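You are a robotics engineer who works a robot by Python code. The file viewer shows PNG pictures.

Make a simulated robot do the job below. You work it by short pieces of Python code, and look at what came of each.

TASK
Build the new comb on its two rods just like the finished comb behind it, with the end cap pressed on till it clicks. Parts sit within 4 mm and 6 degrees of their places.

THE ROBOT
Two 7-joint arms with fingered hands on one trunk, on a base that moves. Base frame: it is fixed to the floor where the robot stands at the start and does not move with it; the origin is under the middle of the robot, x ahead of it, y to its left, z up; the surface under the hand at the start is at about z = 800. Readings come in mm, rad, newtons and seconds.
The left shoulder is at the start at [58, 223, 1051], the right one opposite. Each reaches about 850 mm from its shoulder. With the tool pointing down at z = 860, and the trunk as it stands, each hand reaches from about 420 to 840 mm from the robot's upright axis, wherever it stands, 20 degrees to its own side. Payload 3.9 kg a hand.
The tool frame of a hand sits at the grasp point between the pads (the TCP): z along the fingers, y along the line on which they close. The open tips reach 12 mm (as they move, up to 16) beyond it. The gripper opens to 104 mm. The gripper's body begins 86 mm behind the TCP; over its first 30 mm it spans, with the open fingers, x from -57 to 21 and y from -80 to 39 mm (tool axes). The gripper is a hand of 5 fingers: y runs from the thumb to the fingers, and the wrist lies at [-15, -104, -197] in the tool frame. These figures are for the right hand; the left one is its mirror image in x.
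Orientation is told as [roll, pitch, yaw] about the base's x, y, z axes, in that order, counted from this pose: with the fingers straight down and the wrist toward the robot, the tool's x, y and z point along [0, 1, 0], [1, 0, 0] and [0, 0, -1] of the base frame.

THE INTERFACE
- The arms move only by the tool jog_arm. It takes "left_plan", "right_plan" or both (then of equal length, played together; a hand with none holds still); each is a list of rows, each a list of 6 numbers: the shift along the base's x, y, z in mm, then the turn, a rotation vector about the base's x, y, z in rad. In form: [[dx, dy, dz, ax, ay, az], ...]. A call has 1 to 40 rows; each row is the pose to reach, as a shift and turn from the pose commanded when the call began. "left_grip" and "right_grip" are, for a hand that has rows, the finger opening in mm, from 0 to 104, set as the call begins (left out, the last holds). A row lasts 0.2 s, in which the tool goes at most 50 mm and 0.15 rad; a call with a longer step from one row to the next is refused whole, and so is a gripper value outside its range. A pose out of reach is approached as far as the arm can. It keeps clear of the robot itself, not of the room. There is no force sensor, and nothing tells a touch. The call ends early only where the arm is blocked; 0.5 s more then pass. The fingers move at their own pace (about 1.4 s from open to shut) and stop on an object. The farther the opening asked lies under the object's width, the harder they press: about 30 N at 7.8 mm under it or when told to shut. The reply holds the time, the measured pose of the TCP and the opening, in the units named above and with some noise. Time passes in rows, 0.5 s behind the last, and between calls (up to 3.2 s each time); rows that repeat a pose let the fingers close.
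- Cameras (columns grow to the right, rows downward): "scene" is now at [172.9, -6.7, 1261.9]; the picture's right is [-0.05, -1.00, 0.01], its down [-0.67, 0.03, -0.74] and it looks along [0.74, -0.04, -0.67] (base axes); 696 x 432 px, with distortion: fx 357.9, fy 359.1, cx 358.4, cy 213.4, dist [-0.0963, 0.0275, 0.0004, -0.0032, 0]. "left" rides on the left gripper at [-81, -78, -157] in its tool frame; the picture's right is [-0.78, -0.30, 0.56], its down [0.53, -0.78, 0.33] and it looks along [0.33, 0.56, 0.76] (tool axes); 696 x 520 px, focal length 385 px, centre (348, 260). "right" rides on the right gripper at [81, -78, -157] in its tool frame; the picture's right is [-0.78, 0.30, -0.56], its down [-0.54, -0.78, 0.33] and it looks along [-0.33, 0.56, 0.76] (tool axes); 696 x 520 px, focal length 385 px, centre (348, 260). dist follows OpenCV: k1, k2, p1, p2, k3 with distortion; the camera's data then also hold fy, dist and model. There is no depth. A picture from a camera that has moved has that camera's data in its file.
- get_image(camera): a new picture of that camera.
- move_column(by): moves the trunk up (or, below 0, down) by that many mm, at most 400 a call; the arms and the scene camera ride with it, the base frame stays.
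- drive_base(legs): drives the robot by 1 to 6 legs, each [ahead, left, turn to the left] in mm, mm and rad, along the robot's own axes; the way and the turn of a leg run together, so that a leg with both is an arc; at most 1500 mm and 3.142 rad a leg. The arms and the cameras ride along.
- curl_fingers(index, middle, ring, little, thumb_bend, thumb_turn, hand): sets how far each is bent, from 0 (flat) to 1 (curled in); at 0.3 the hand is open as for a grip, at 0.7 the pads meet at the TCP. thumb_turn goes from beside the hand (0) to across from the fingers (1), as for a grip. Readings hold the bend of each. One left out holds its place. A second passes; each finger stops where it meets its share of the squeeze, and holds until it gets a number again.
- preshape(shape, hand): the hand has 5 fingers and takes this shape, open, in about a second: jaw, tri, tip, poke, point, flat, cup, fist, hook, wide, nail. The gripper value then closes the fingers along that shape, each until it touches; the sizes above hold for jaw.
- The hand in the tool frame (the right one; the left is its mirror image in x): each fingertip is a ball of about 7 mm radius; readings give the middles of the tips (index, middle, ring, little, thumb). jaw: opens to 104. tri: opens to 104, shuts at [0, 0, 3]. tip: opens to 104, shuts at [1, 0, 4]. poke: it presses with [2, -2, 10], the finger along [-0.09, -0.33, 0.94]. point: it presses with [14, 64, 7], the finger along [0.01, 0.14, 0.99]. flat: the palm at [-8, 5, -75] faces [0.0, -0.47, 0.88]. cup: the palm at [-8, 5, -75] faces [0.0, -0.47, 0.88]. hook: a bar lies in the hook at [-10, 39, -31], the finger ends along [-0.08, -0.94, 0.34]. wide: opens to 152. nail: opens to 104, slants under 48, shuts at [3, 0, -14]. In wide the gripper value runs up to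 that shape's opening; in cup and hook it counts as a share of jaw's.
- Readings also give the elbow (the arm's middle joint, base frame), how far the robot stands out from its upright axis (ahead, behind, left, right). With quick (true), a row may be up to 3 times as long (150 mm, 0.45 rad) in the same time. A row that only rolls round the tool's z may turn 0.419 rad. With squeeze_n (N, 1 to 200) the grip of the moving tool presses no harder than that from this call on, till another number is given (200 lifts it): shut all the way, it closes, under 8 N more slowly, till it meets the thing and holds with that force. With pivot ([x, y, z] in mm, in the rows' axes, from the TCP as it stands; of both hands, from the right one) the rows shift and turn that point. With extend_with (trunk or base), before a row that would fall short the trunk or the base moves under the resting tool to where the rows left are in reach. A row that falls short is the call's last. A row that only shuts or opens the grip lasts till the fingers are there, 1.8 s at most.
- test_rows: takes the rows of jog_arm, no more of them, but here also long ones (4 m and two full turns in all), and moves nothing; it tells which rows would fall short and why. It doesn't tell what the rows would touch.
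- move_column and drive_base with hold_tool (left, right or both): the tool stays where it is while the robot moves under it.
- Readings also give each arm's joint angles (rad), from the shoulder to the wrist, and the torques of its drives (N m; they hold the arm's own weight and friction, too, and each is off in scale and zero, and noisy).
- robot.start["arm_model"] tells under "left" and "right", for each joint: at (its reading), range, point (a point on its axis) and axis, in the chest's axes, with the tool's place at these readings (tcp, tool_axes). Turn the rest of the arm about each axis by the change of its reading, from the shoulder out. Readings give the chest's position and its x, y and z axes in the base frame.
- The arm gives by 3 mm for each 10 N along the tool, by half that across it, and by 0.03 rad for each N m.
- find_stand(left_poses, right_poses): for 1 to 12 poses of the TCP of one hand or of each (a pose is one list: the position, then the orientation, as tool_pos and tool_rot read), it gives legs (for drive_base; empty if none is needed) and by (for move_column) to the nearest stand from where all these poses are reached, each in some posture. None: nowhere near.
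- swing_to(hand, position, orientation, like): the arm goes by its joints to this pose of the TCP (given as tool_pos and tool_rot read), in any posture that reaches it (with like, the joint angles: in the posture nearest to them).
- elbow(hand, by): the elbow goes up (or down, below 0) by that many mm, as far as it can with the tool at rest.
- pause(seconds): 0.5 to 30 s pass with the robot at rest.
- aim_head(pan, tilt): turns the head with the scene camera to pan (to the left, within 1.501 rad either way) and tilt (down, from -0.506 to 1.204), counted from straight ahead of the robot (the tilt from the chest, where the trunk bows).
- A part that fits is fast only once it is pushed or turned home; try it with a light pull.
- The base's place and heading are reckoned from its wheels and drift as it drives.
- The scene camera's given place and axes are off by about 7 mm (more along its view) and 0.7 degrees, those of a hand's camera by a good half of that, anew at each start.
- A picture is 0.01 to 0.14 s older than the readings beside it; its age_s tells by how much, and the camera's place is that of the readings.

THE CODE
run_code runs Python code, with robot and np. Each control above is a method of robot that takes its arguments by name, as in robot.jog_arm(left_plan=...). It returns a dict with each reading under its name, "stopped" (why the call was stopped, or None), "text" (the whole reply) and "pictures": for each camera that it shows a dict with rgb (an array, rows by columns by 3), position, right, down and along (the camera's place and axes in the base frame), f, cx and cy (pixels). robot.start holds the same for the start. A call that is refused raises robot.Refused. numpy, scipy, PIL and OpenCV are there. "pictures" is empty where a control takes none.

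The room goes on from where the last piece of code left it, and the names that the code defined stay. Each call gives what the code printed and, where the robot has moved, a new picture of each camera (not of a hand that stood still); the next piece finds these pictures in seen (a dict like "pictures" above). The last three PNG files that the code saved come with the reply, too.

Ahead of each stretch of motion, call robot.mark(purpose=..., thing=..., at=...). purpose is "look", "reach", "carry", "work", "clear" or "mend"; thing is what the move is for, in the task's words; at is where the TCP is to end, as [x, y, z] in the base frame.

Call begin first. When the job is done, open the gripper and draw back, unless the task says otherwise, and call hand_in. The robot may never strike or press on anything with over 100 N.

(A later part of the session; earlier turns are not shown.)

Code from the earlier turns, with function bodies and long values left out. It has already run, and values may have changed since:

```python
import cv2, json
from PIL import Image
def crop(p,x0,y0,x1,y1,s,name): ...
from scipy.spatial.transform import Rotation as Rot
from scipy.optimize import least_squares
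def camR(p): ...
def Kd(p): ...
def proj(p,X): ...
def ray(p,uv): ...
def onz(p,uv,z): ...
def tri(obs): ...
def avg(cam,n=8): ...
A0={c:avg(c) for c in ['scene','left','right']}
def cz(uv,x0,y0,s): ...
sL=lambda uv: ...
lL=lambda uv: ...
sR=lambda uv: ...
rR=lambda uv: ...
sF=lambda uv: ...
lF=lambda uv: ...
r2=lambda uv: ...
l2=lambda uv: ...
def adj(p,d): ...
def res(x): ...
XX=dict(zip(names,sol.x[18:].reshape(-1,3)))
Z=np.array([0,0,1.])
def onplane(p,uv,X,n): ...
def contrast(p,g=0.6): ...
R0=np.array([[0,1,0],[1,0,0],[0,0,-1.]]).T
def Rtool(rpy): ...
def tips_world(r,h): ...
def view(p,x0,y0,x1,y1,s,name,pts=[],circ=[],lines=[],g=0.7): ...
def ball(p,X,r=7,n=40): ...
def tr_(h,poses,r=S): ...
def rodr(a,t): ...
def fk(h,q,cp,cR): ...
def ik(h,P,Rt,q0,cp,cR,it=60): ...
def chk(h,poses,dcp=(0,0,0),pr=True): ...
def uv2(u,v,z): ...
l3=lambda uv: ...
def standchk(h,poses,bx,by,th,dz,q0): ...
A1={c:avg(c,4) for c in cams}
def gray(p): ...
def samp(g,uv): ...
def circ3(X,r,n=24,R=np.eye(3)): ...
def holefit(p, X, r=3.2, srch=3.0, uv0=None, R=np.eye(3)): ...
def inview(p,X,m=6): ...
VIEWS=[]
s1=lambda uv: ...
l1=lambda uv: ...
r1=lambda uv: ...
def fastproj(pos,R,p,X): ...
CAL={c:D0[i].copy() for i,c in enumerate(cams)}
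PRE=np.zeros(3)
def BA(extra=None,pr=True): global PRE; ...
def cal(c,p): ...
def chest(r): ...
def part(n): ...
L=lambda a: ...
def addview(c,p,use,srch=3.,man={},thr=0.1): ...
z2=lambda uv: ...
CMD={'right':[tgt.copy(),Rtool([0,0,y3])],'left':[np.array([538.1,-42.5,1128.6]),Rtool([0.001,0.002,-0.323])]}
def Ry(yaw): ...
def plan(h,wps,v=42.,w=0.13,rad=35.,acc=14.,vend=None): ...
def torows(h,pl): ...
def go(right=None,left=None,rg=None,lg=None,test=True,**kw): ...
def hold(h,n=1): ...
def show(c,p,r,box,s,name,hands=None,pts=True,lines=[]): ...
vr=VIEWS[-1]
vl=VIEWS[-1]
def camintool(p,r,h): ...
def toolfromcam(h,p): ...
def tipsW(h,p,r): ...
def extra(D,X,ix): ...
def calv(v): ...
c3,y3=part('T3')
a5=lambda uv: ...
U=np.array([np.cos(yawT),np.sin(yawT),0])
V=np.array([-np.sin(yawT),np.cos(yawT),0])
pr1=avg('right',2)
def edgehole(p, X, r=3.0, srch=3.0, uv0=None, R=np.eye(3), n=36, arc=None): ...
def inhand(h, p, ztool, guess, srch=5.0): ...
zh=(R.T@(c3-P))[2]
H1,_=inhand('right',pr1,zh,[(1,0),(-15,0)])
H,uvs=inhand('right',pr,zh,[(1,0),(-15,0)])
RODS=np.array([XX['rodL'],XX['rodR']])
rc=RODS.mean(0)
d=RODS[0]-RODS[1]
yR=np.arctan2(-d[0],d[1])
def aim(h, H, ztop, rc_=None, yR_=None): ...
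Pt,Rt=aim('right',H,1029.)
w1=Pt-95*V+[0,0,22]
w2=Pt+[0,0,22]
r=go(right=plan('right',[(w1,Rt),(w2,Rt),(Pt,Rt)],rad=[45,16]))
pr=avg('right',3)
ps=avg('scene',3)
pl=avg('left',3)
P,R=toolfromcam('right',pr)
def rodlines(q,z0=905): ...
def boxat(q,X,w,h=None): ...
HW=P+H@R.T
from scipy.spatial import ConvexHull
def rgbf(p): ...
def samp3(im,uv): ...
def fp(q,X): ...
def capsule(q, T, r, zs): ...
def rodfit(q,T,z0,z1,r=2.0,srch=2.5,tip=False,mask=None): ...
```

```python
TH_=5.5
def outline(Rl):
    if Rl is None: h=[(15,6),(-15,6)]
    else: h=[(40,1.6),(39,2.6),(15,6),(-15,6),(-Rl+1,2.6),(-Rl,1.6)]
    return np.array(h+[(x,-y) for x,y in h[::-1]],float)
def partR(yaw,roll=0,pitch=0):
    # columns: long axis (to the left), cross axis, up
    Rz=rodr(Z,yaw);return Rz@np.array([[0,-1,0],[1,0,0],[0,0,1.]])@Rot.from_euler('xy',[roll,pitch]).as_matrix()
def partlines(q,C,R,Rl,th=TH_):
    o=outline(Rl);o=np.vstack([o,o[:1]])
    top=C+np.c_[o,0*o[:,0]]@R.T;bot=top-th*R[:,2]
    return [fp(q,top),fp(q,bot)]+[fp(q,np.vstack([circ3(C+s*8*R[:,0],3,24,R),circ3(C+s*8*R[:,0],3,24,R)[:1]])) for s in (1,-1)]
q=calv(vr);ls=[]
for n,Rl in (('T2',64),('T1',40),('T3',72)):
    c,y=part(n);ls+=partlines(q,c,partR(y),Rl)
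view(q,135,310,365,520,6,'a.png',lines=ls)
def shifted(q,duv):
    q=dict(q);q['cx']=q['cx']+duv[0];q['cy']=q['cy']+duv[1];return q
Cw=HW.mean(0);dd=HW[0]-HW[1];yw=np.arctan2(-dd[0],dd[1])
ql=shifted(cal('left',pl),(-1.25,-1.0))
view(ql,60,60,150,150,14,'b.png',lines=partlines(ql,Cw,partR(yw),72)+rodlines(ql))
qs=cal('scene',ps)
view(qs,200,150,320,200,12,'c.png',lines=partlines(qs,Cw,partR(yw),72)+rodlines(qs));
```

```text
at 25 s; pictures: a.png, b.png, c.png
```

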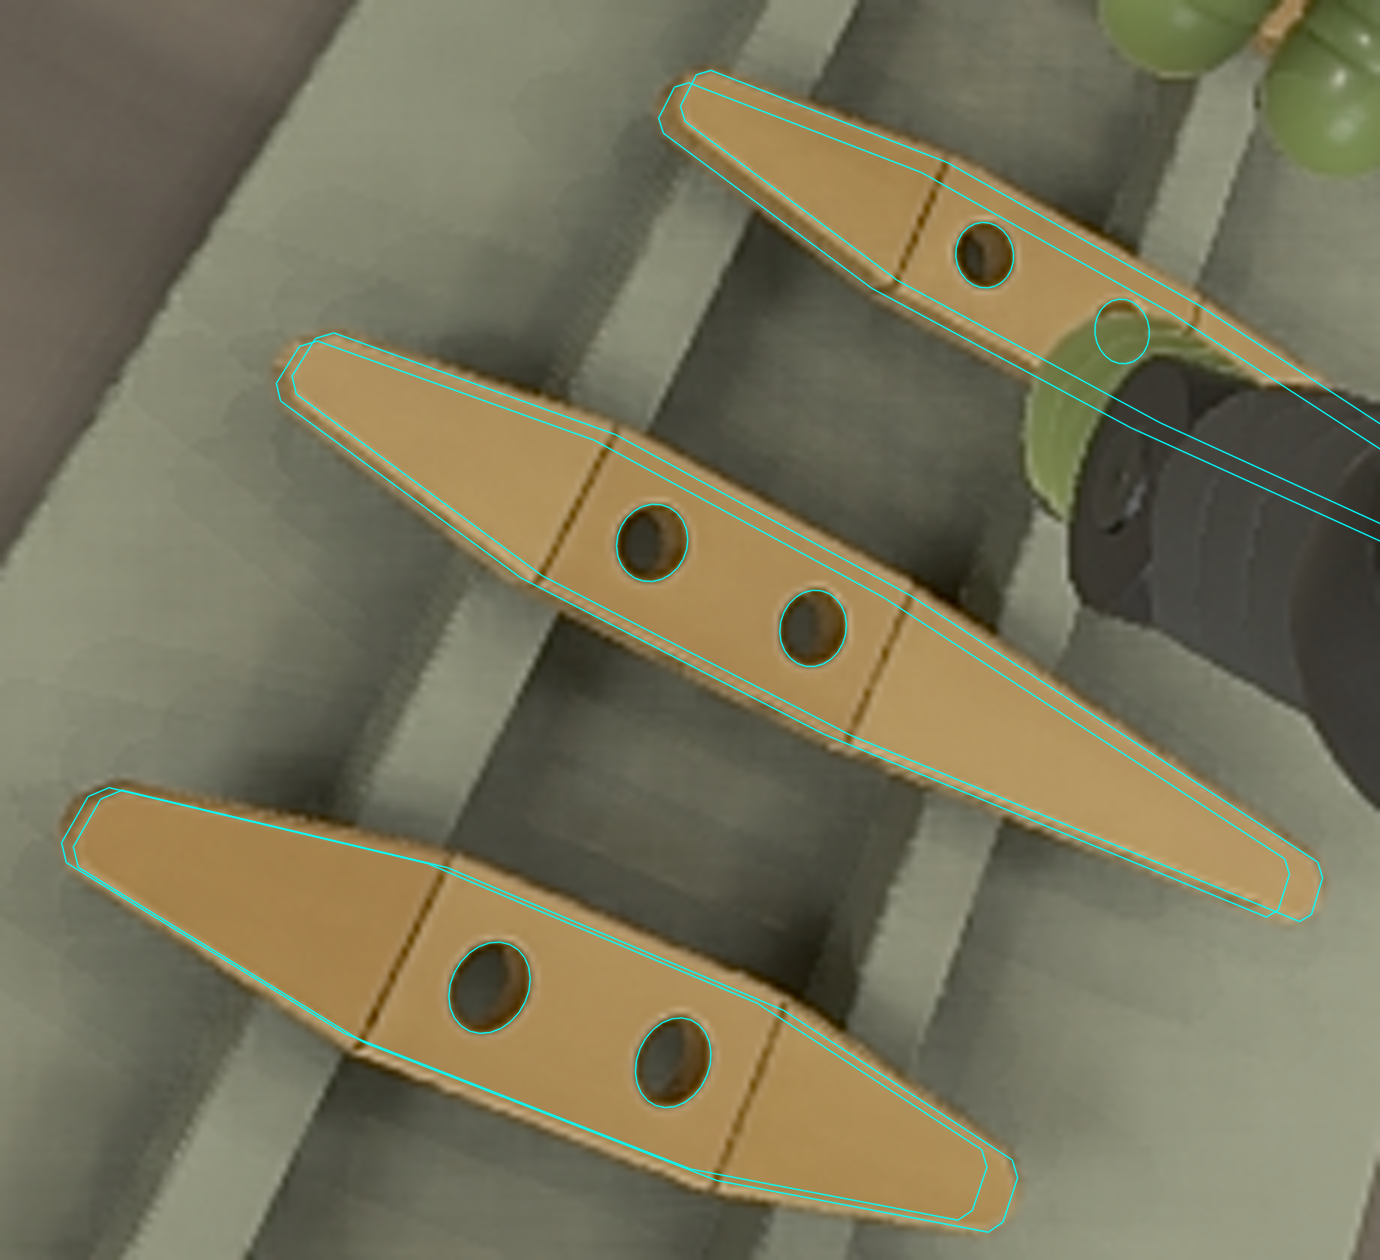

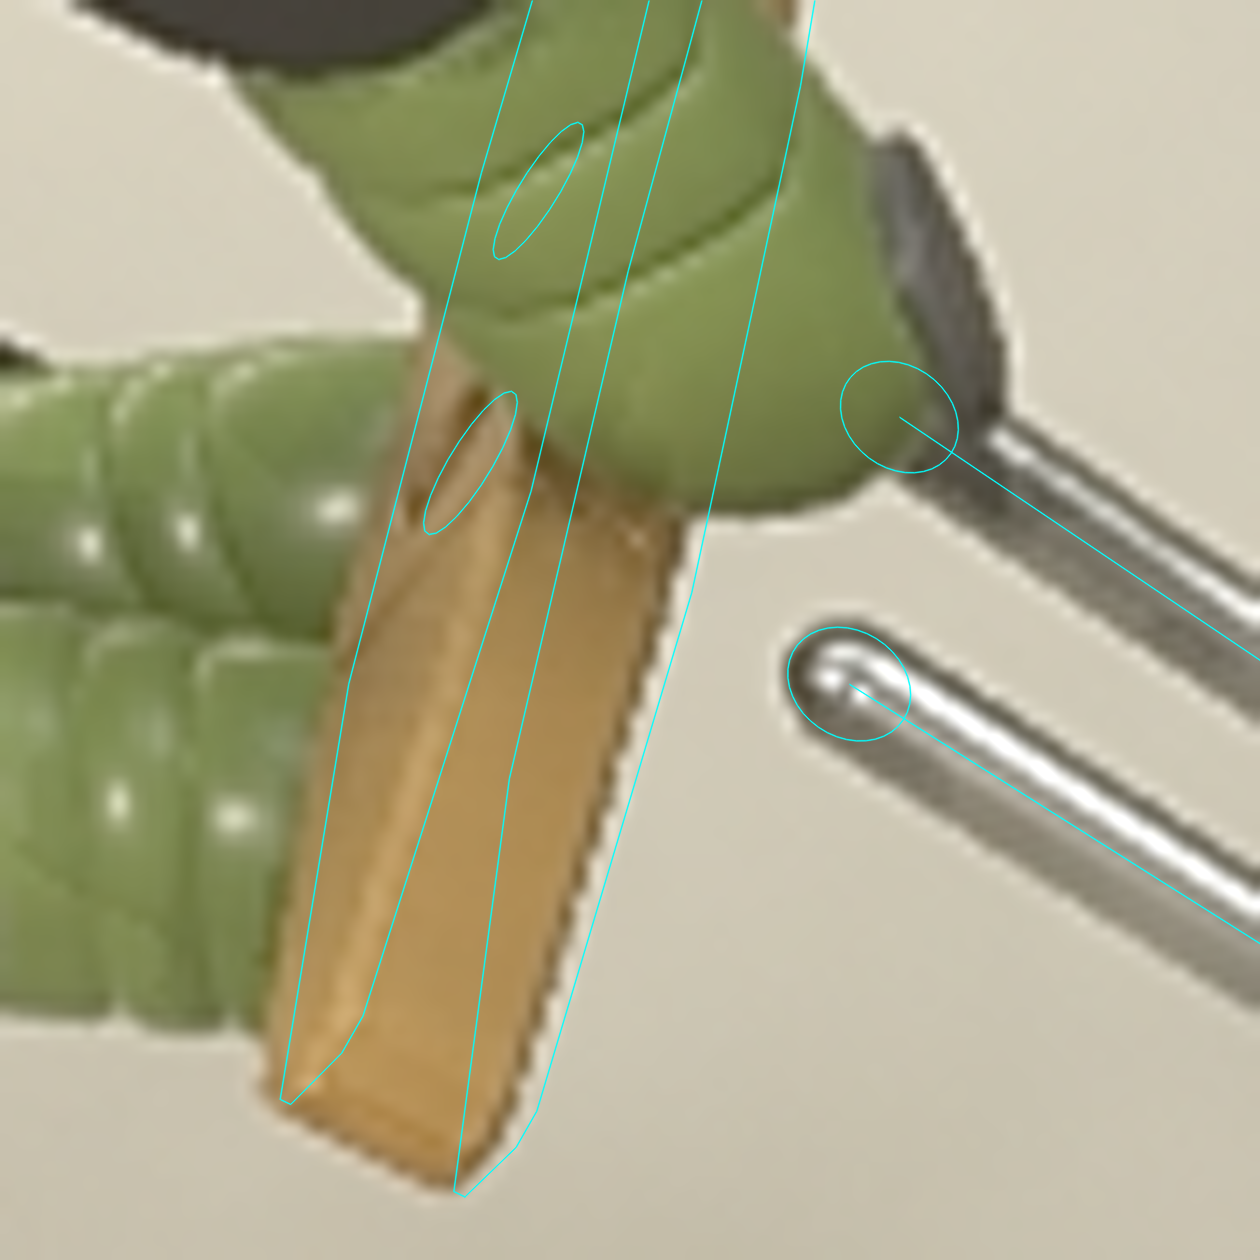

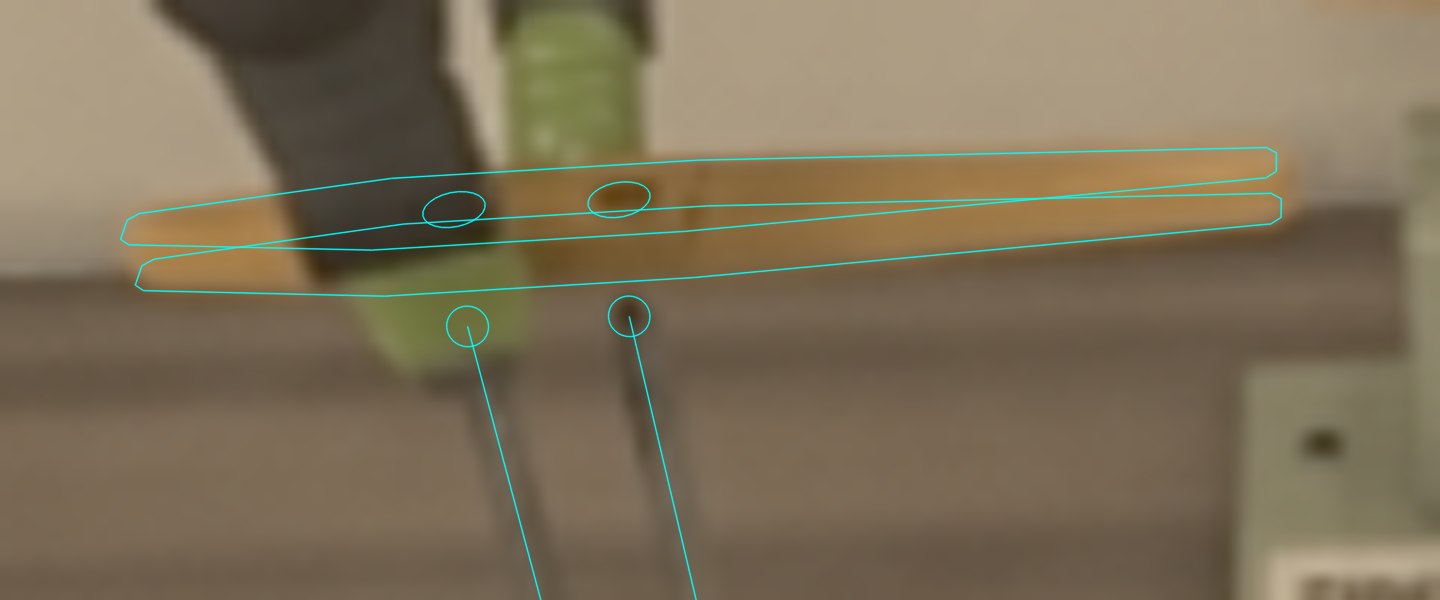

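```python
LOG=[]
def toolerr(h,p):
    P,R=toolfromcam(h,p);e=P-CMD[h][0];er=np.degrees(Rot.from_matrix(R@CMD[h][1].T).as_rotvec());LOG.append((h,CMD[h][0].copy(),e,er));print(' true err uvz',np.array([e@U,e@V,e[2]]),'rot',er);return P,R
def holes_now(h,p,zh,guess):
    P,R=toolfromcam(h,p);H,uvs=inhand(h,p,zh,guess,3.);HW=P+H@R.T;d=HW[0]-HW[1];e=HW.mean(0)-rc
    print(' holes tool',H.ravel(),'pitch %.2f'%np.linalg.norm(d),'| off u %.2f v %.2f top z %.1f yaw %.2f'%(e@U,e@V,HW[:,2].mean(),np.degrees(np.arctan2(-d[0],d[1])-yR)))
    return H,HW,np.r_[e[:2],0],np.arctan2(-d[0],d[1])-yR
zh=zh-0.7
H,HW,e,ey=holes_now('right',pr,zh,H[:,:2])
Pn=CMD['right'][0]-e+[0,0,-4.5];Rn=rodr(Z,-ey)@CMD['right'][1]
r=go(right=[((CMD['right'][0]+Pn)/2,Rn),(Pn,Rn)],test=False)
def look(h,Rl,guess,sv=True,sh={}):
    global pr,pl,ps
    pr=avg('right',2);ps=avg('scene',2);pl=avg('left',2);p=pr if h=='right' else pl
    toolerr(h,p);H,HW,e,ey=holes_now(h,p,zh,guess);Cw=HW.mean(0);ims=[]
    for c,p,w,s in (('right',pr,100,6),('left',pl,100,6),('scene',ps,75,8)):
        q=shifted(cal(c,p),sh.get(c,(0,0)))
        if inview(q,rc):ims.append(view(q,*boxat(q,(Cw+rc)/2,w),s,None,lines=partlines(q,Cw,partR(yR+ey),Rl)[::(1 if c!=h else 1)]+rodlines(q),g=.6))
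    if sv:Image.fromarray(np.hstack(ims)).save('a.png')
    return H,HW,e,ey
H,HW,e,ey=look('right',72,H[:,:2])
```

```text
holes tool [  1.33  -0.38  -0.97 -14.63  -0.65  -0.97] pitch 15.96 | off u 1.27 v -0.80 top z 1029.5 yaw -0.47
right rows 2 cmd [ 575.78   23.13 1024.23] err [ 1.62 -1.23 -1.43] rot err [-0.03  0.13  0.12] gap 9.7 tips [[9.4, 11.4, 3.7], [-9.0, 11.8, 4.4], [0.2, -12.0, 2.8]]
 true err uvz [ 3.01 -0.27 -1.31] rot [0.1  0.   0.06]
 holes tool [  1.36  -0.38  -0.97 -14.67  -0.69  -0.97] pitch 16.03 | off u 1.45 v 0.89 top z 1023.9 yaw 0.11
at 26 s; pictures: scene, right, a.png
```

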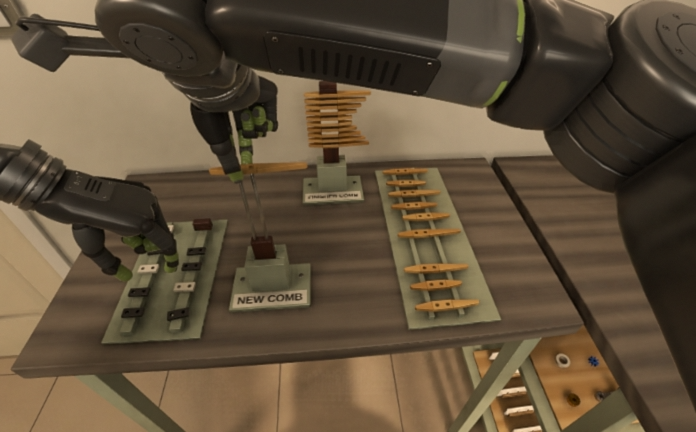

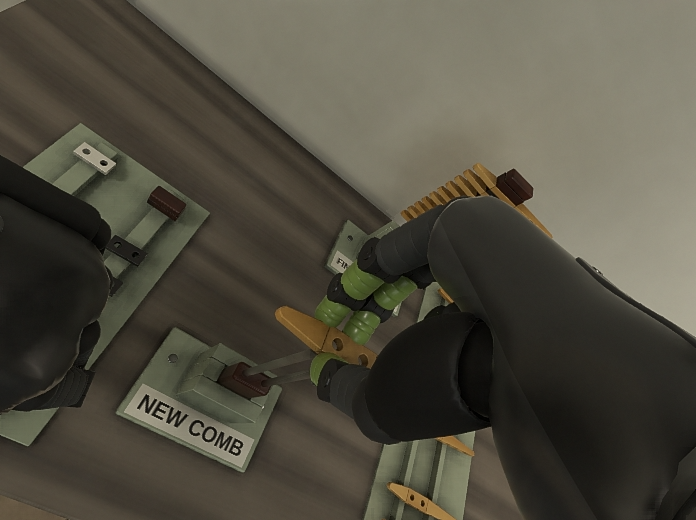

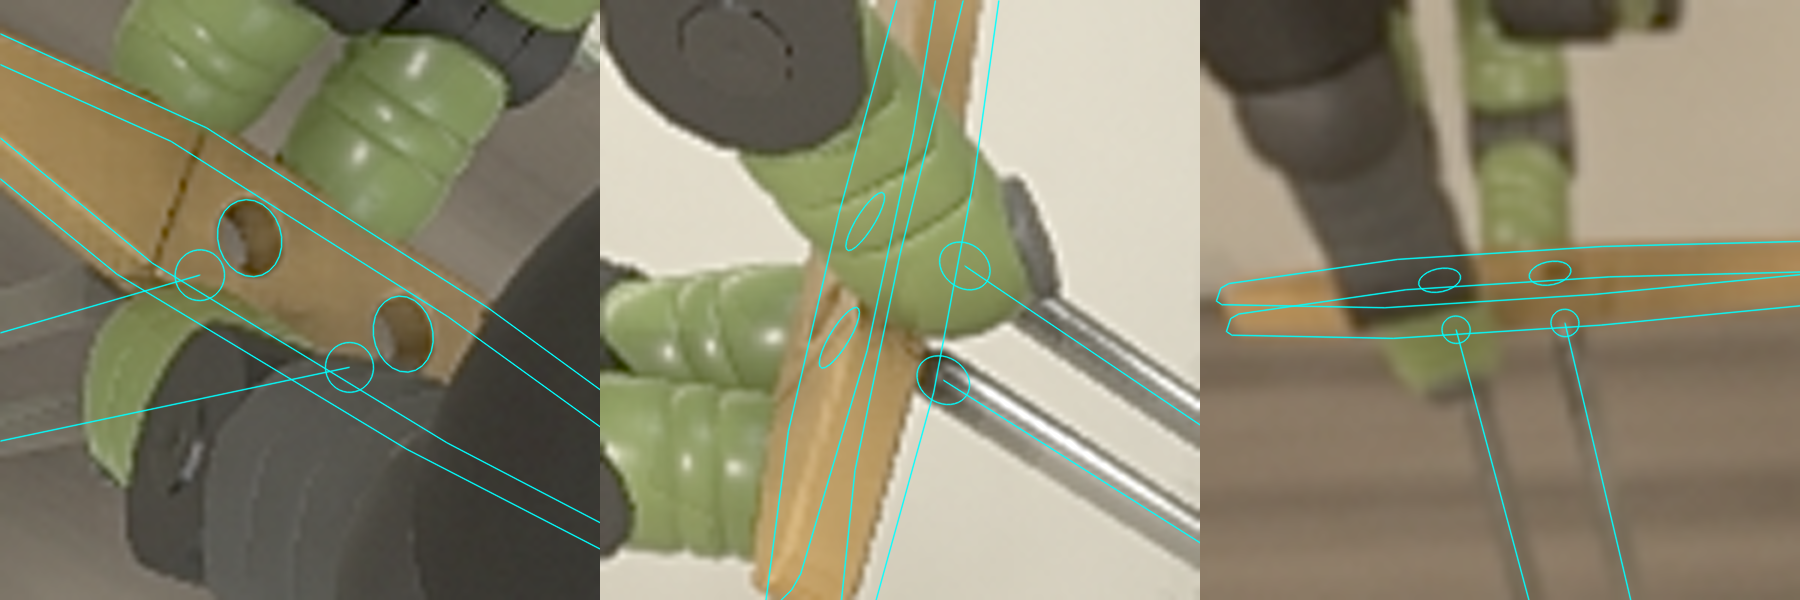

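```python
print(r['text'])
print(ps['position'],ps['along']*100,[p['position'] for p in pr['all']],seen['right']['position'],seen['scene']['position'])
H,HW,e,ey=look('right',72,H[:,:2])
print(ps['position'],ps['along']*100,pr['position'])
toolerr('left',pl);
```

```text
time_s: 25.8
left_tool_pos: [554.1, 158.5, 922.4]
left_tool_rot: [-0.002, 0.001, -1.683]
left_finger_gap: 36.7
left_shape: tip
left_bend: [0.55, 0.93, 0.95, 0.96, 0.56, 1.0]
left_fingertips: [[0.1, 26.3, 3.7], [9.2, -4.3, -46.8], [24.8, -6.8, -55.0], [36.7, -8.1, -62.4], [-0.3, -27.2, 2.7]]
left_joint angles: [1.393, 1.131, -0.885, 1.883, 1.922, -1.442, -0.614]
left_joint torques: [11.18, 3.15, 6.67, -1.55, 0.61, 0.76, 0.24]
left_elbow: [413.0, 485.9, 1007.9]
right_tool_pos: [577.4, 21.9, 1022.8]
right_tool_rot: [-0.001, 0.002, -0.251]
right_finger_gap: 9.7
right_shape: tri
right_bend: [0.66, 0.66, 1.0, 1.0, 0.66, 1.0]
right_fingertips: [[9.4, 11.4, 3.7], [-9.0, 11.8, 4.4], [-25.6, -5.8, -64.6], [-37.3, -5.4, -70.6], [0.2, -12.0, 2.8]]
right_joint angles: [2.131, -0.021, -1.466, 1.422, 1.306, -1.593, 1.365]
right_joint torques: [16.11, 2.26, 6.82, -1.72, -1.05, 0.05, 0.12]
right_elbow: [335.0, -234.0, 1171.4]
right joints allow a turn about the tool's z of: [0.873, -2.269]
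trunk travel left (down, up): [-175.0, 216.0]
robot x, y, heading: [53.0, 63.0, -0.328]
stands out: [562.0, 425.0, 592.0, 277.0]
chest position: [77.6, 60.6, 1053.4]
chest axes: [[0.9335, -0.3139, -0.1734], [0.3184, 0.948, -0.0021], [0.1651, -0.0533, 0.9848]]
head pan, tilt: [-0.051, 0.565]
[ 221.8    7.  1257.3] [ 68.49 -27.73 -67.38] [array([ 523.8,  119.7, 1180. ]), array([ 523.8,  119.7, 1180. ])] [ 523.8  119.7 1180. ] [ 221.8    7.  1257.3]
 true err uvz [ 3.01 -0.27 -1.31] rot [0.1  0.   0.06]
 holes tool [  1.38  -0.37  -0.97 -14.68  -0.67  -0.97] pitch 16.07 | off u 1.47 v 0.89 top z 1023.9 yaw 0.19
[ 221.8    7.  1257.3] [ 68.49 -27.73 -67.38] [ 523.8  119.7 1180. ]
 true err uvz [-0.3   2.26  2.73] rot [0.06 0.07 0.08]
at 26 s; pictures: a.png
```

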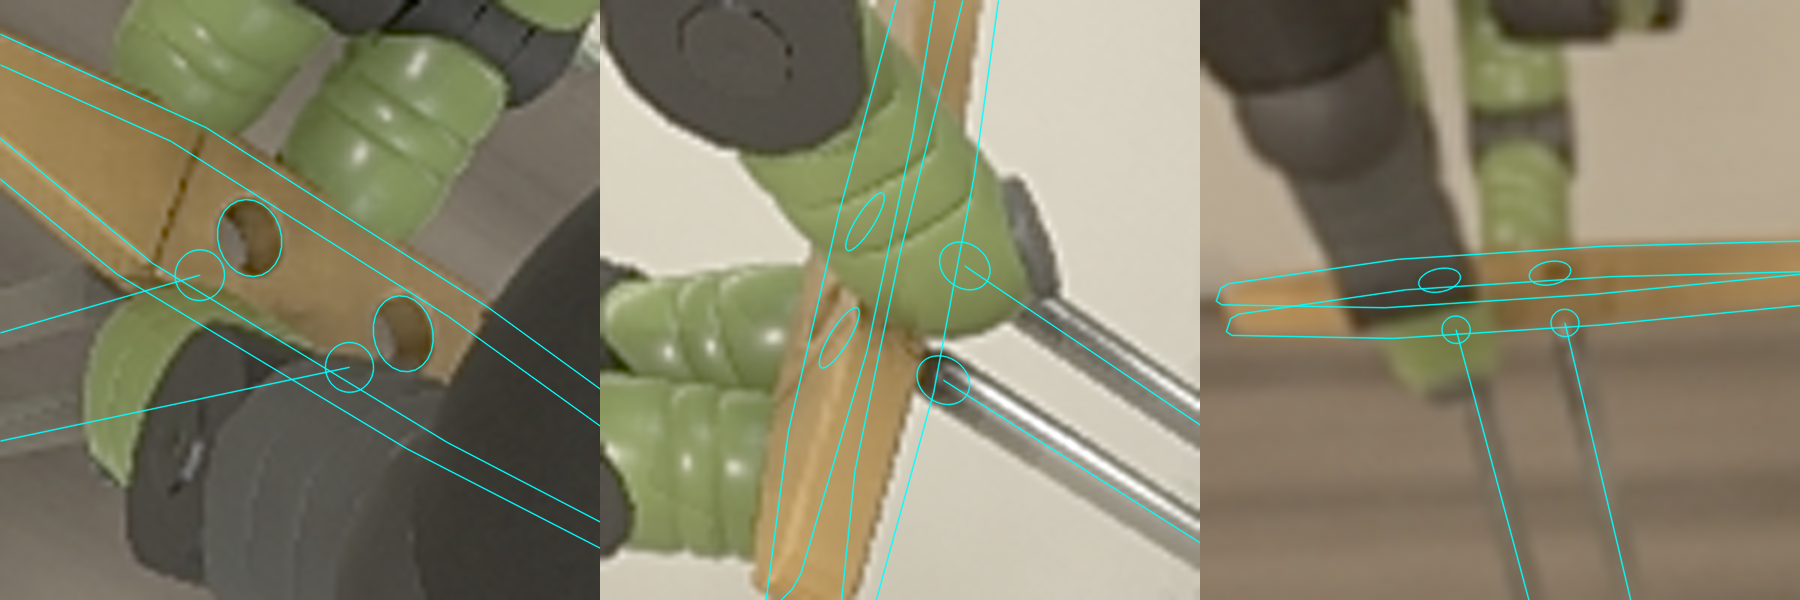

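```python
for k in range(2):
    r=robot.pause(seconds=0.5);print(r['time_s'],r['chest position'],r['chest axes'][0],r['right_tool_pos'])
    H,HW,e,ey=look('right',72,H[:,:2]);print(ps['position'],ps['along']*100);toolerr('left',pl)
```

```text
26.3 [77.6, 60.6, 1053.4] [0.9335, -0.3139, -0.1735] [577.4, 22.3, 1022.5]
 true err uvz [ 3.09  0.09 -1.66] rot [0.12 0.04 0.05]
 holes tool [  1.62  -0.81  -0.97 -14.44  -1.31  -0.97] pitch 16.06 | off u 1.00 v 1.47 top z 1023.5 yaw -0.57
[ 221.8    7.  1257.3] [ 68.49 -27.73 -67.38]
 true err uvz [-0.23  2.24  2.23] rot [0.08 0.12 0.08]
26.8 [77.5, 60.6, 1053.4] [0.9335, -0.3139, -0.1734] [577.3, 22.4, 1022.5]
 true err uvz [ 2.91  0.13 -1.64] rot [0.11 0.03 0.06]
 holes tool [  1.63  -0.83  -0.97 -14.41  -1.31  -0.97] pitch 16.04 | off u 0.81 v 1.54 top z 1023.5 yaw -0.44
[ 221.7    7.  1257.3] [ 68.49 -27.73 -67.38]
 true err uvz [-0.31  2.18  2.25] rot [0.07 0.12 0.07]
at 27 s; pictures: scene, a.png
```

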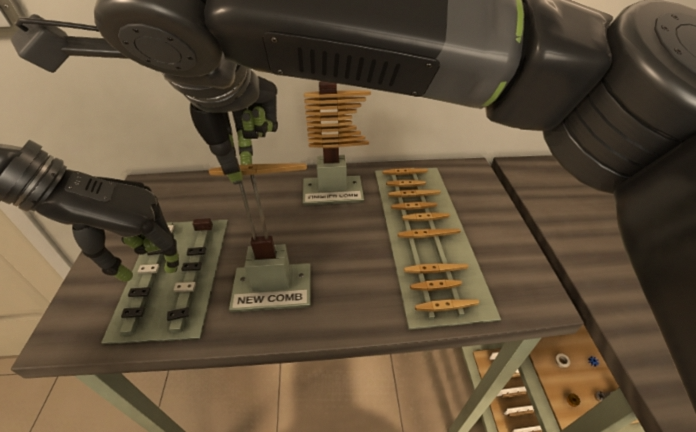

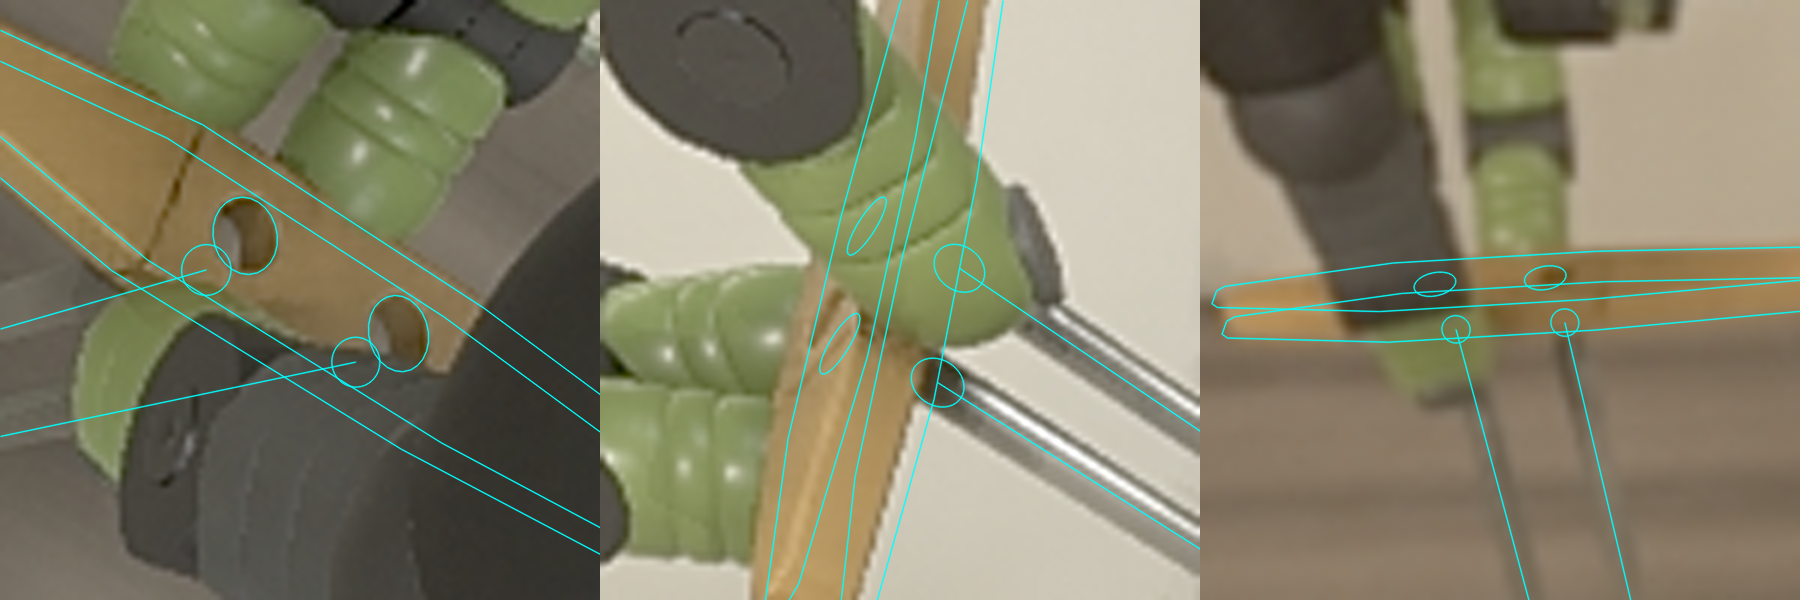

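```python
print(r['right_fingertips'],r['right_bend'],r['right_finger_gap'],r['right_joint torques'],r['right_joint angles'])
a=view(pr1,270,290,400,410,7,None);b=view(pr,270,290,400,410,7,None)
Image.fromarray(np.hstack([a,b])).save('a.png')
view(pl,50,20,170,150,10,'b.png');
```

```text
[[9.4, 11.4, 3.7], [-9.0, 11.8, 4.4], [-25.8, -3.7, -65.2], [-37.3, -5.4, -70.6], [0.6, -13.3, 3.0]] [0.66, 0.67, 1.0, 1.0, 0.67, 1.0] 8.9 [16.62, 2.58, 6.47, -2.06, -1.0, 0.14, 0.11] [2.129, -0.023, -1.466, 1.421, 1.306, -1.593, 1.365]
at 27 s; pictures: a.png, b.png
```

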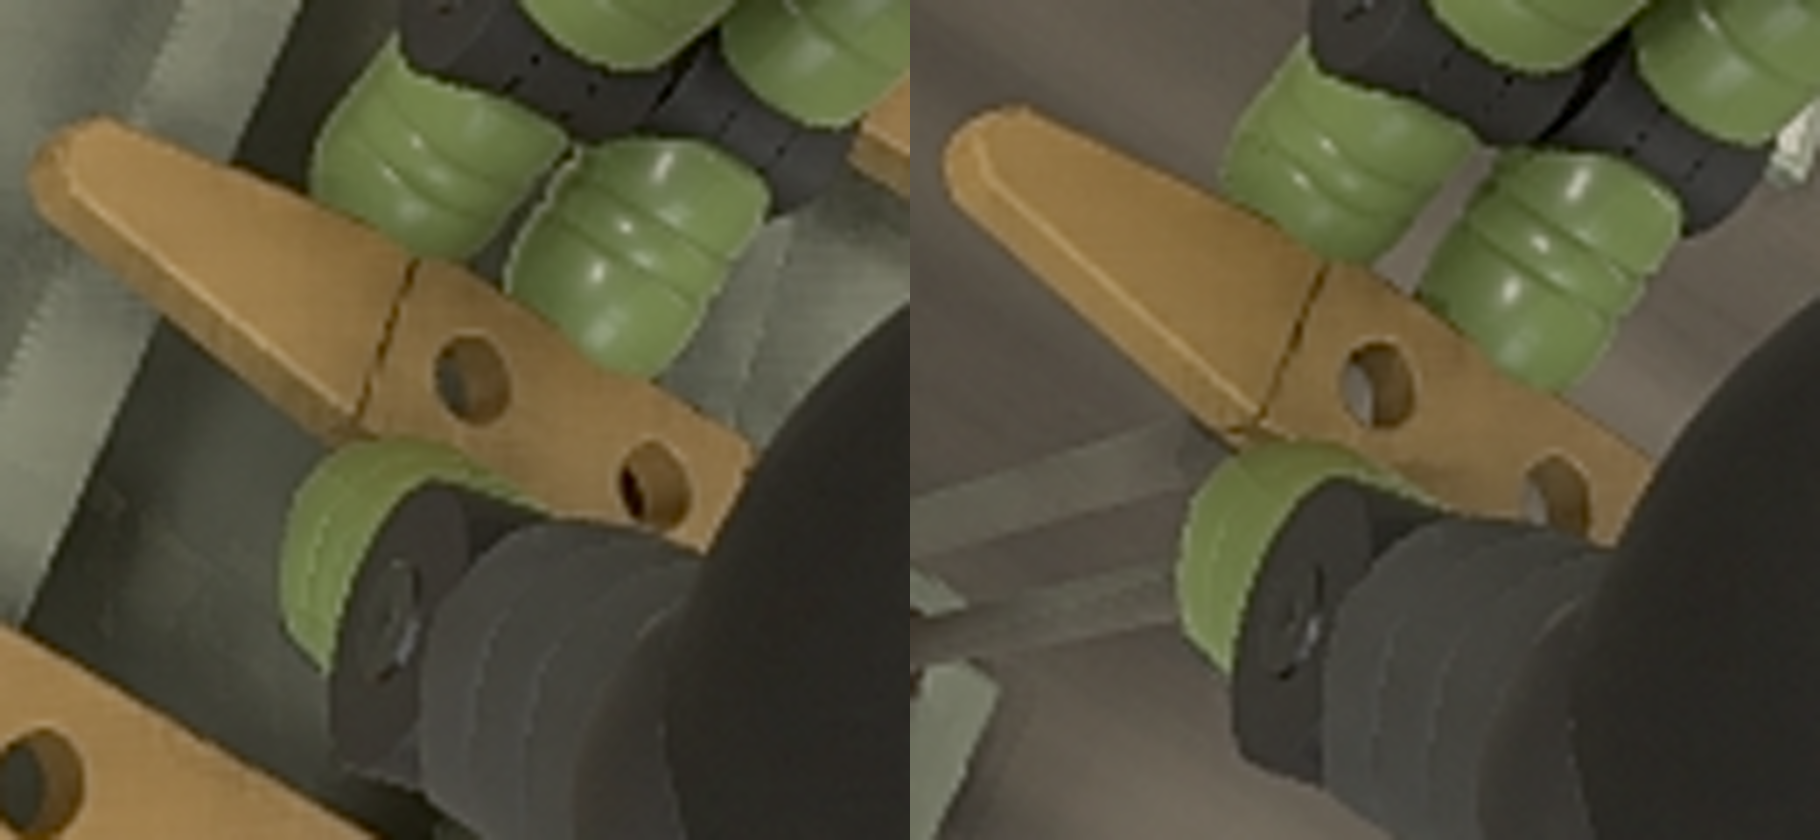

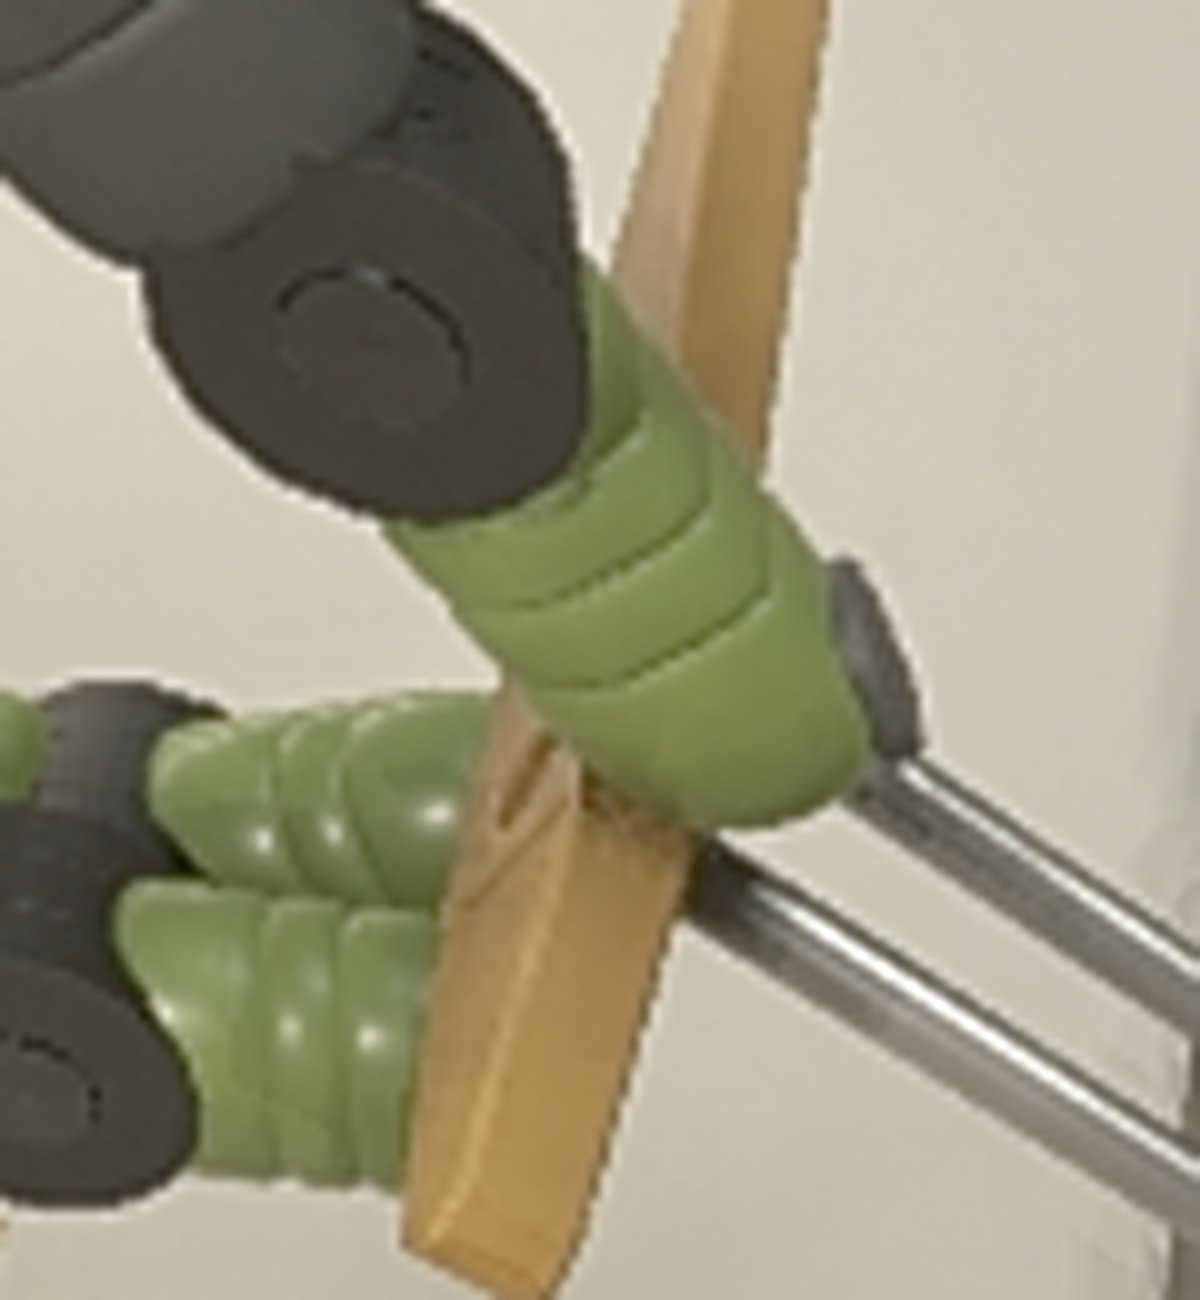

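```python
def verts(kind):
    if isinstance(kind,(int,float)):
        f=lambda i:np.array((lambda h:h+[(x,-y) for x,y in h[::-1]])([(40.3-i,2.0-i*.4),(39.3-i*.4,3.0-i),(15,6.5-i),(-15,6.5-i),(-kind+.7+i*.4,3.0-i),(-kind-.3+i,2.0-i*.4)]));th=TH_
    else:
        a,b,th=DIM[kind];f=lambda i:np.array([(a-i,b-i),(-a+i,b-i),(-a+i,-b+i),(a-i,-b+i)])
    return np.vstack([np.c_[f(i),np.full(len(f(i)),z)] for i,z in ((.5,0),(0,-.5),(0,-th+.5),(.5,-th))])
DIM={'B':(15,6.5,5.5),'W':(15,6.5,5.5)}
def isor(c): 
    s=c.sum(-1)+1e-6;return ((c[...,0]-c[...,2])/s>0.2)&((c[...,0]-c[...,1])/s>0.07)
def partcol(kind,c,cam):
    s=c.sum(-1)+1e-6
    if kind=='B':return (s<170)&(c[...,1]<c[...,0]+3)
    if kind=='W':return (s>330)&(c[...,1]<c[...,0]+4)
    if kind=='C':return ((c[...,0]-c[...,1])/s>0.1)&(s<230)
    if cam=='scene':return ((c[...,0]-c[...,2])/s>0.26)&((c[...,0]-c[...,1])/s>0.1)
    return isor(c)
def silpts(q,cam,kind,C,R,srch):
    Vm=verts(kind);uv=fp(q,C+Vm@R.T);hv=ConvexHull(uv).vertices;cen=uv.mean(0);M=[];N=[]
    for i,j in zip(hv,np.roll(hv,-1)):
        l=np.linalg.norm(uv[j]-uv[i]);n=int(l/1.5+.5)
        if n<1:continue
        t=(np.arange(n)+.5)/n;nn=np.array([uv[j][1]-uv[i][1],uv[i][0]-uv[j][0]])/l;nn*=np.sign(nn@(uv[i]-cen))
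        M.append(Vm[i]+np.outer(t,Vm[j]-Vm[i]));N.append(np.tile(nn,(n,1)))
    M=np.vstack(M);N=np.vstack(N);P=fp(q,C+M@R.T);im=rgbf(q)
    s=np.arange(-srch-2,srch+2.01,.25);prof=samp3(im,P[:,None]+s[None,:,None]*N[:,None])
    k=7;ci=prof[:,:-2*k];co=prof[:,2*k:];g=np.linalg.norm(prof[:,k+2:len(s)-k+2]-prof[:,k-2:len(s)-k-2],axis=-1);sm=s[k:-k]
    ok=partcol(kind,ci,cam)&~partcol(kind,co,cam)
    sc=g*ok*np.exp(-sm**2/(2*(srch*1.2)**2));b=sc.argmax(1);I=np.arange(len(b));good=(sc[I,b]>6)&(b>0)&(b<len(sm)-1)
    bb=np.clip(b,1,len(sm)-2);y0,y1,y2=g[I,bb-1],g[I,bb],g[I,bb+1];good&=(y1>=y0)&(y1>=y2)
    d=sm[bb]+.25*np.clip(.5*(y0-y2)/(y0-2*y1+y2-1e-9),-1,1)
    h,w=im.shape[:2];good&=(P[:,0]>3)&(P[:,0]<w-4)&(P[:,1]>3)&(P[:,1]<h-4)
    return M[good],N[good],(P+d[:,None]*N)[good]
def fitpart(Q,own,kind,C0_,yaw0,holes=True,sigz=1.5,sigr=4.):
    x=np.r_[C0_,yaw0,0,0,np.zeros(len(Q))];x0=x.copy();cs=list(Q)
    for it,srch in enumerate((3.,2.,1.5,1.25)):
        R=partR(*x[3:6]);E={c:silpts(Q[c],c,kind,x[:3],R,srch*(.7 if c=='scene' else 1)) for c in cs}
        HO=[edgehole(Q[own],x[:3]+s*8*R[:,0],3.,srch,R=R)[0] for s in (1,-1)] if holes and own else None
        def res(x):
            R=partR(*x[3:6]);o=[]
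            for i,c in enumerate(cs):
                M,N,T=E[c]
                if len(M):o.append((((fp(Q[c],x[:3]+M@R.T)-T)*N).sum(1)+x[6+i])/0.6)
            if HO is not None:o.append(((fp(Q[own],[x[:3]+s*8*R[:,0] for s in (1,-1)])-HO)/0.12).ravel())
            o.append((x[:6]-x0[:6])/np.array([4,4,sigz,.1,np.radians(sigr),np.radians(sigr)]));o.append(x[6:]/.2)
            return np.concatenate(o)
        x=least_squares(res,x,loss='cauchy',f_scale=1.,x_scale=[1,1,1,.02,.02,.02]+[1]*len(cs)).x
    return x,E
def rodshift(q,z0,z1,tip=True,r=2.2):
    fs=[rodfit(q,T,z0,z1,r,2.) for T in RODS];w=np.array([f['sc'] for f in fs])**3;w/=w.sum()
    o=sum(wi*(f['off'][0]+f['off'][1]*2)/3 for wi,f in zip(w,fs));return o*fs[0]['n'],fs
def panel(Q,kind,x,E,name='a.png',ws={'right':110,'left':110,'scene':82},S_=660,cen=None):
    R=partR(*x[3:6]);ims=[]
    for c,q in Q.items():
        uv=fp(q,x[:3]+verts(kind)@R.T);hv=ConvexHull(uv).vertices;w=ws[c]
        ls=[uv[np.r_[hv,hv[0]]]]+[fp(q,np.vstack([circ3(x[:3]+s*8*R[:,0],3,24,R)]*2)[:25]) for s in (1,-1)]+rodlines(q)
        im=view(q,*boxat(q,x[:3] if cen is None else cen,w),S_/w,None,lines=ls,pts=E[c][2][::2] if E else [],g=.6);ims.append(cv2.resize(im,(S_,S_)))
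    Image.fromarray(np.hstack(ims)).save(name)
def report(x):
    R=partR(*x[3:6]);b=x[:3]-TH_*R[:,2];e=b-rc
    print(' part: underside off u %.2f v %.2f, top z %.1f, yaw %.2f roll %.1f pitch %.1f'%(e@U,e@V,x[2],np.degrees(x[3]-yR),*np.degrees(x[4:6])),'grow',x[6:])
    return np.r_[e[:2],0]
Q={}
for c,p,z0,z1 in (('right',pr,915,990),('left',pl,935,1005),('scene',ps,915,1005)):
    q=cal(c,p);sh,fs=rodshift(q,z0,z1);print(c,sh,[(f['off'],round(f['sc'],2)) for f in fs]);Q[c]=shifted(q,sh)
Q['left']=shifted(Q['left'],(-1.2,-0.7))
x,E=fitpart(Q,'right',72,HW.mean(0),yR);report(x);print({c:len(E[c][0]) for c in E});panel(Q,72,x,E,ws={'right':140,'left':140,'scene':120})
x2,E2=fitpart({c:Q[c] for c in ('right','left')},'right',72,HW.mean(0),yR);report(x2)
x2,E2=fitpart({c:Q[c] for c in ('right','scene')},'right',72,HW.mean(0),yR);report(x2)
x2,E2=fitpart({c:Q[c] for c in ('left','scene')},None,72,HW.mean(0),yR);report(x2);
```

```text
right [-0.57 -2.  ] [(array([-2.35, -2.35]), np.float64(0.68)), (array([-2.14, -1.37]), np.float64(0.57))]
left [-0.33  0.52] [(array([-1.02, -0.53]), np.float64(0.89)), (array([-0.39, -0.6 ]), np.float64(0.86))]
scene [ 0.14 -0.04] [(array([0.17, 0.17]), np.float64(0.47)), (array([0.31, 0.03]), np.float64(0.47))]
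 part: underside off u -0.39 v 1.40, top z 1024.7, yaw -1.11 roll -1.8 pitch 0.4 grow [-0.01  0.02  0.02]
{'right': 98, 'left': 101, 'scene': 64}
 part: underside off u -0.19 v 1.41, top z 1024.6, yaw -0.71 roll -2.4 pitch 0.2 grow [-0.05 -0.07]
 part: underside off u -0.04 v 1.36, top z 1024.4, yaw -0.61 roll -3.0 pitch -0.1 grow [-0.05  0.  ]
 part: underside off u 0.07 v -0.27, top z 1024.5, yaw -0.84 roll -1.2 pitch 0.3 grow [0.13 0.01]
at 27 s; pictures: a.png
```

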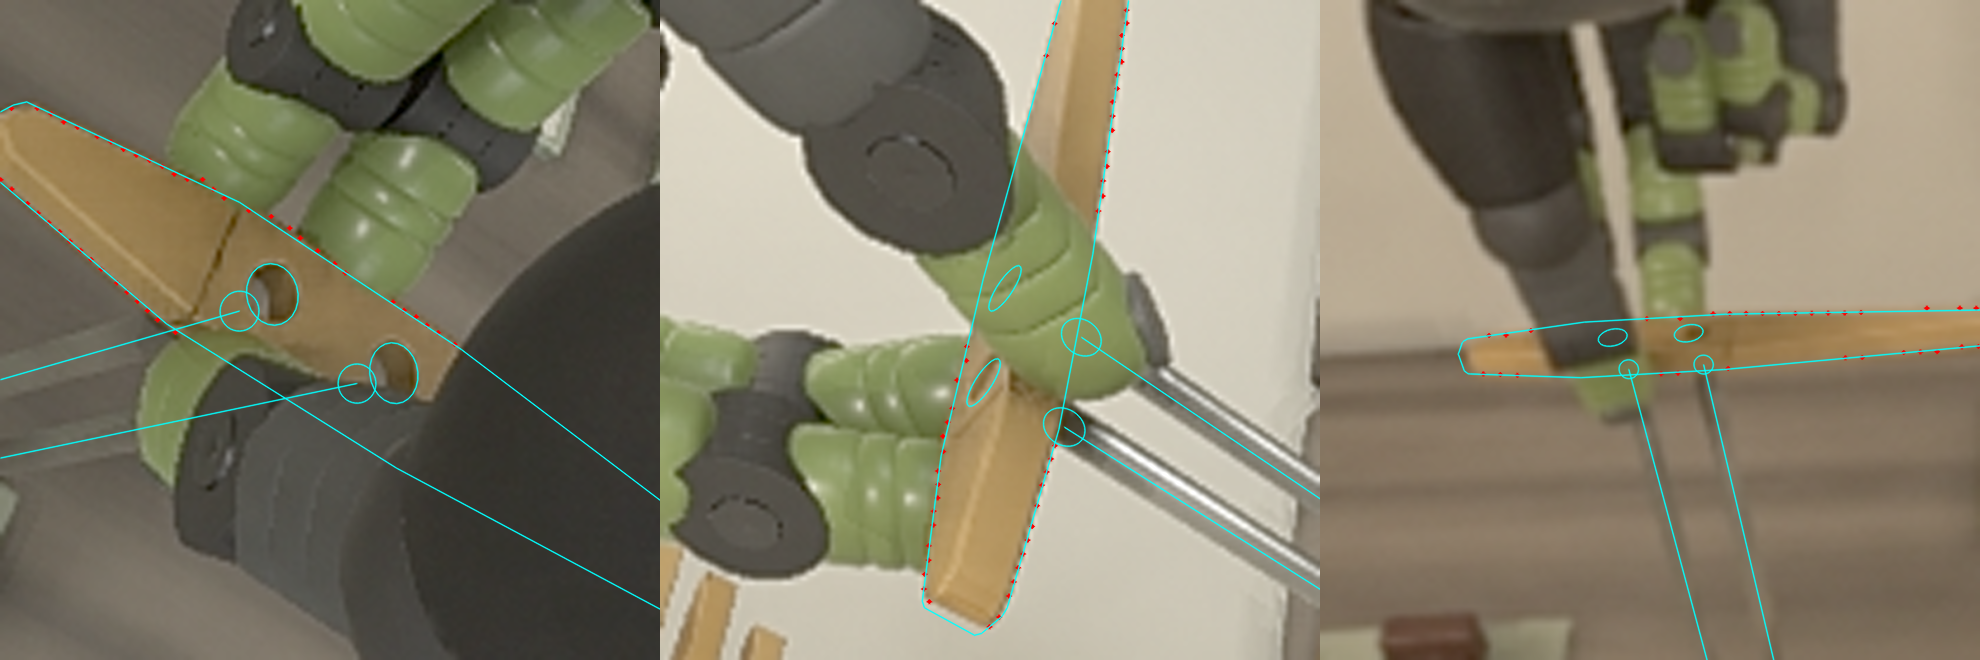

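```python
def topdown(q,X,half,res=.5):
    a=np.arange(-half,half+1e-6,res);G=X+a[None,:,None]*(-V)+a[:,None,None]*(-U)
    uv=fp(q,G.reshape(-1,3)).reshape(len(a),len(a),2);return samp(gray(q),uv).astype(np.float32),uv
def qv(v):
    q=adj(v['p'],CAL[v['cam']]+v['d'])
    if v['pre']:
        Rp=rodr(Z,PRE[2]);q['position']=Rp.T@(q['position']-[PRE[0],PRE[1],0])
        for k in ('right','down','along'):q[k]=Rp.T@q[k]
    return q
vA0l=VIEWS[1];vhr=VIEWS[6]
zp=XX['nBR'][2]
nlab=onz(qv(vA0l),lL((920,595)),zp)[0];flab=onz(qv(vhr),z2((348,198)),zp)[0];print(nlab@U,nlab@V,flab@U,flab@V)
ims=[topdown(qv(v),X,65)[0] for v,X in ((vA0l,nlab),(vl,nlab),(VIEWS[4],nlab),(vhr,flab))]+[topdown(cal('right',pr),nlab,65)[0],topdown(cal('scene',ps),nlab,65)[0]]
Image.fromarray(cv2.resize(np.clip(np.vstack([np.hstack(ims[:3]),np.hstack(ims[3:])])*1.3,0,255).astype(np.uint8),None,fx=2,fy=2,interpolation=cv2.INTER_CUBIC)).save('a.png')
```

```text
512.5206197457228 173.0212507390172 740.1717669486095 74.04866167553784
at 27 s; pictures: a.png
```

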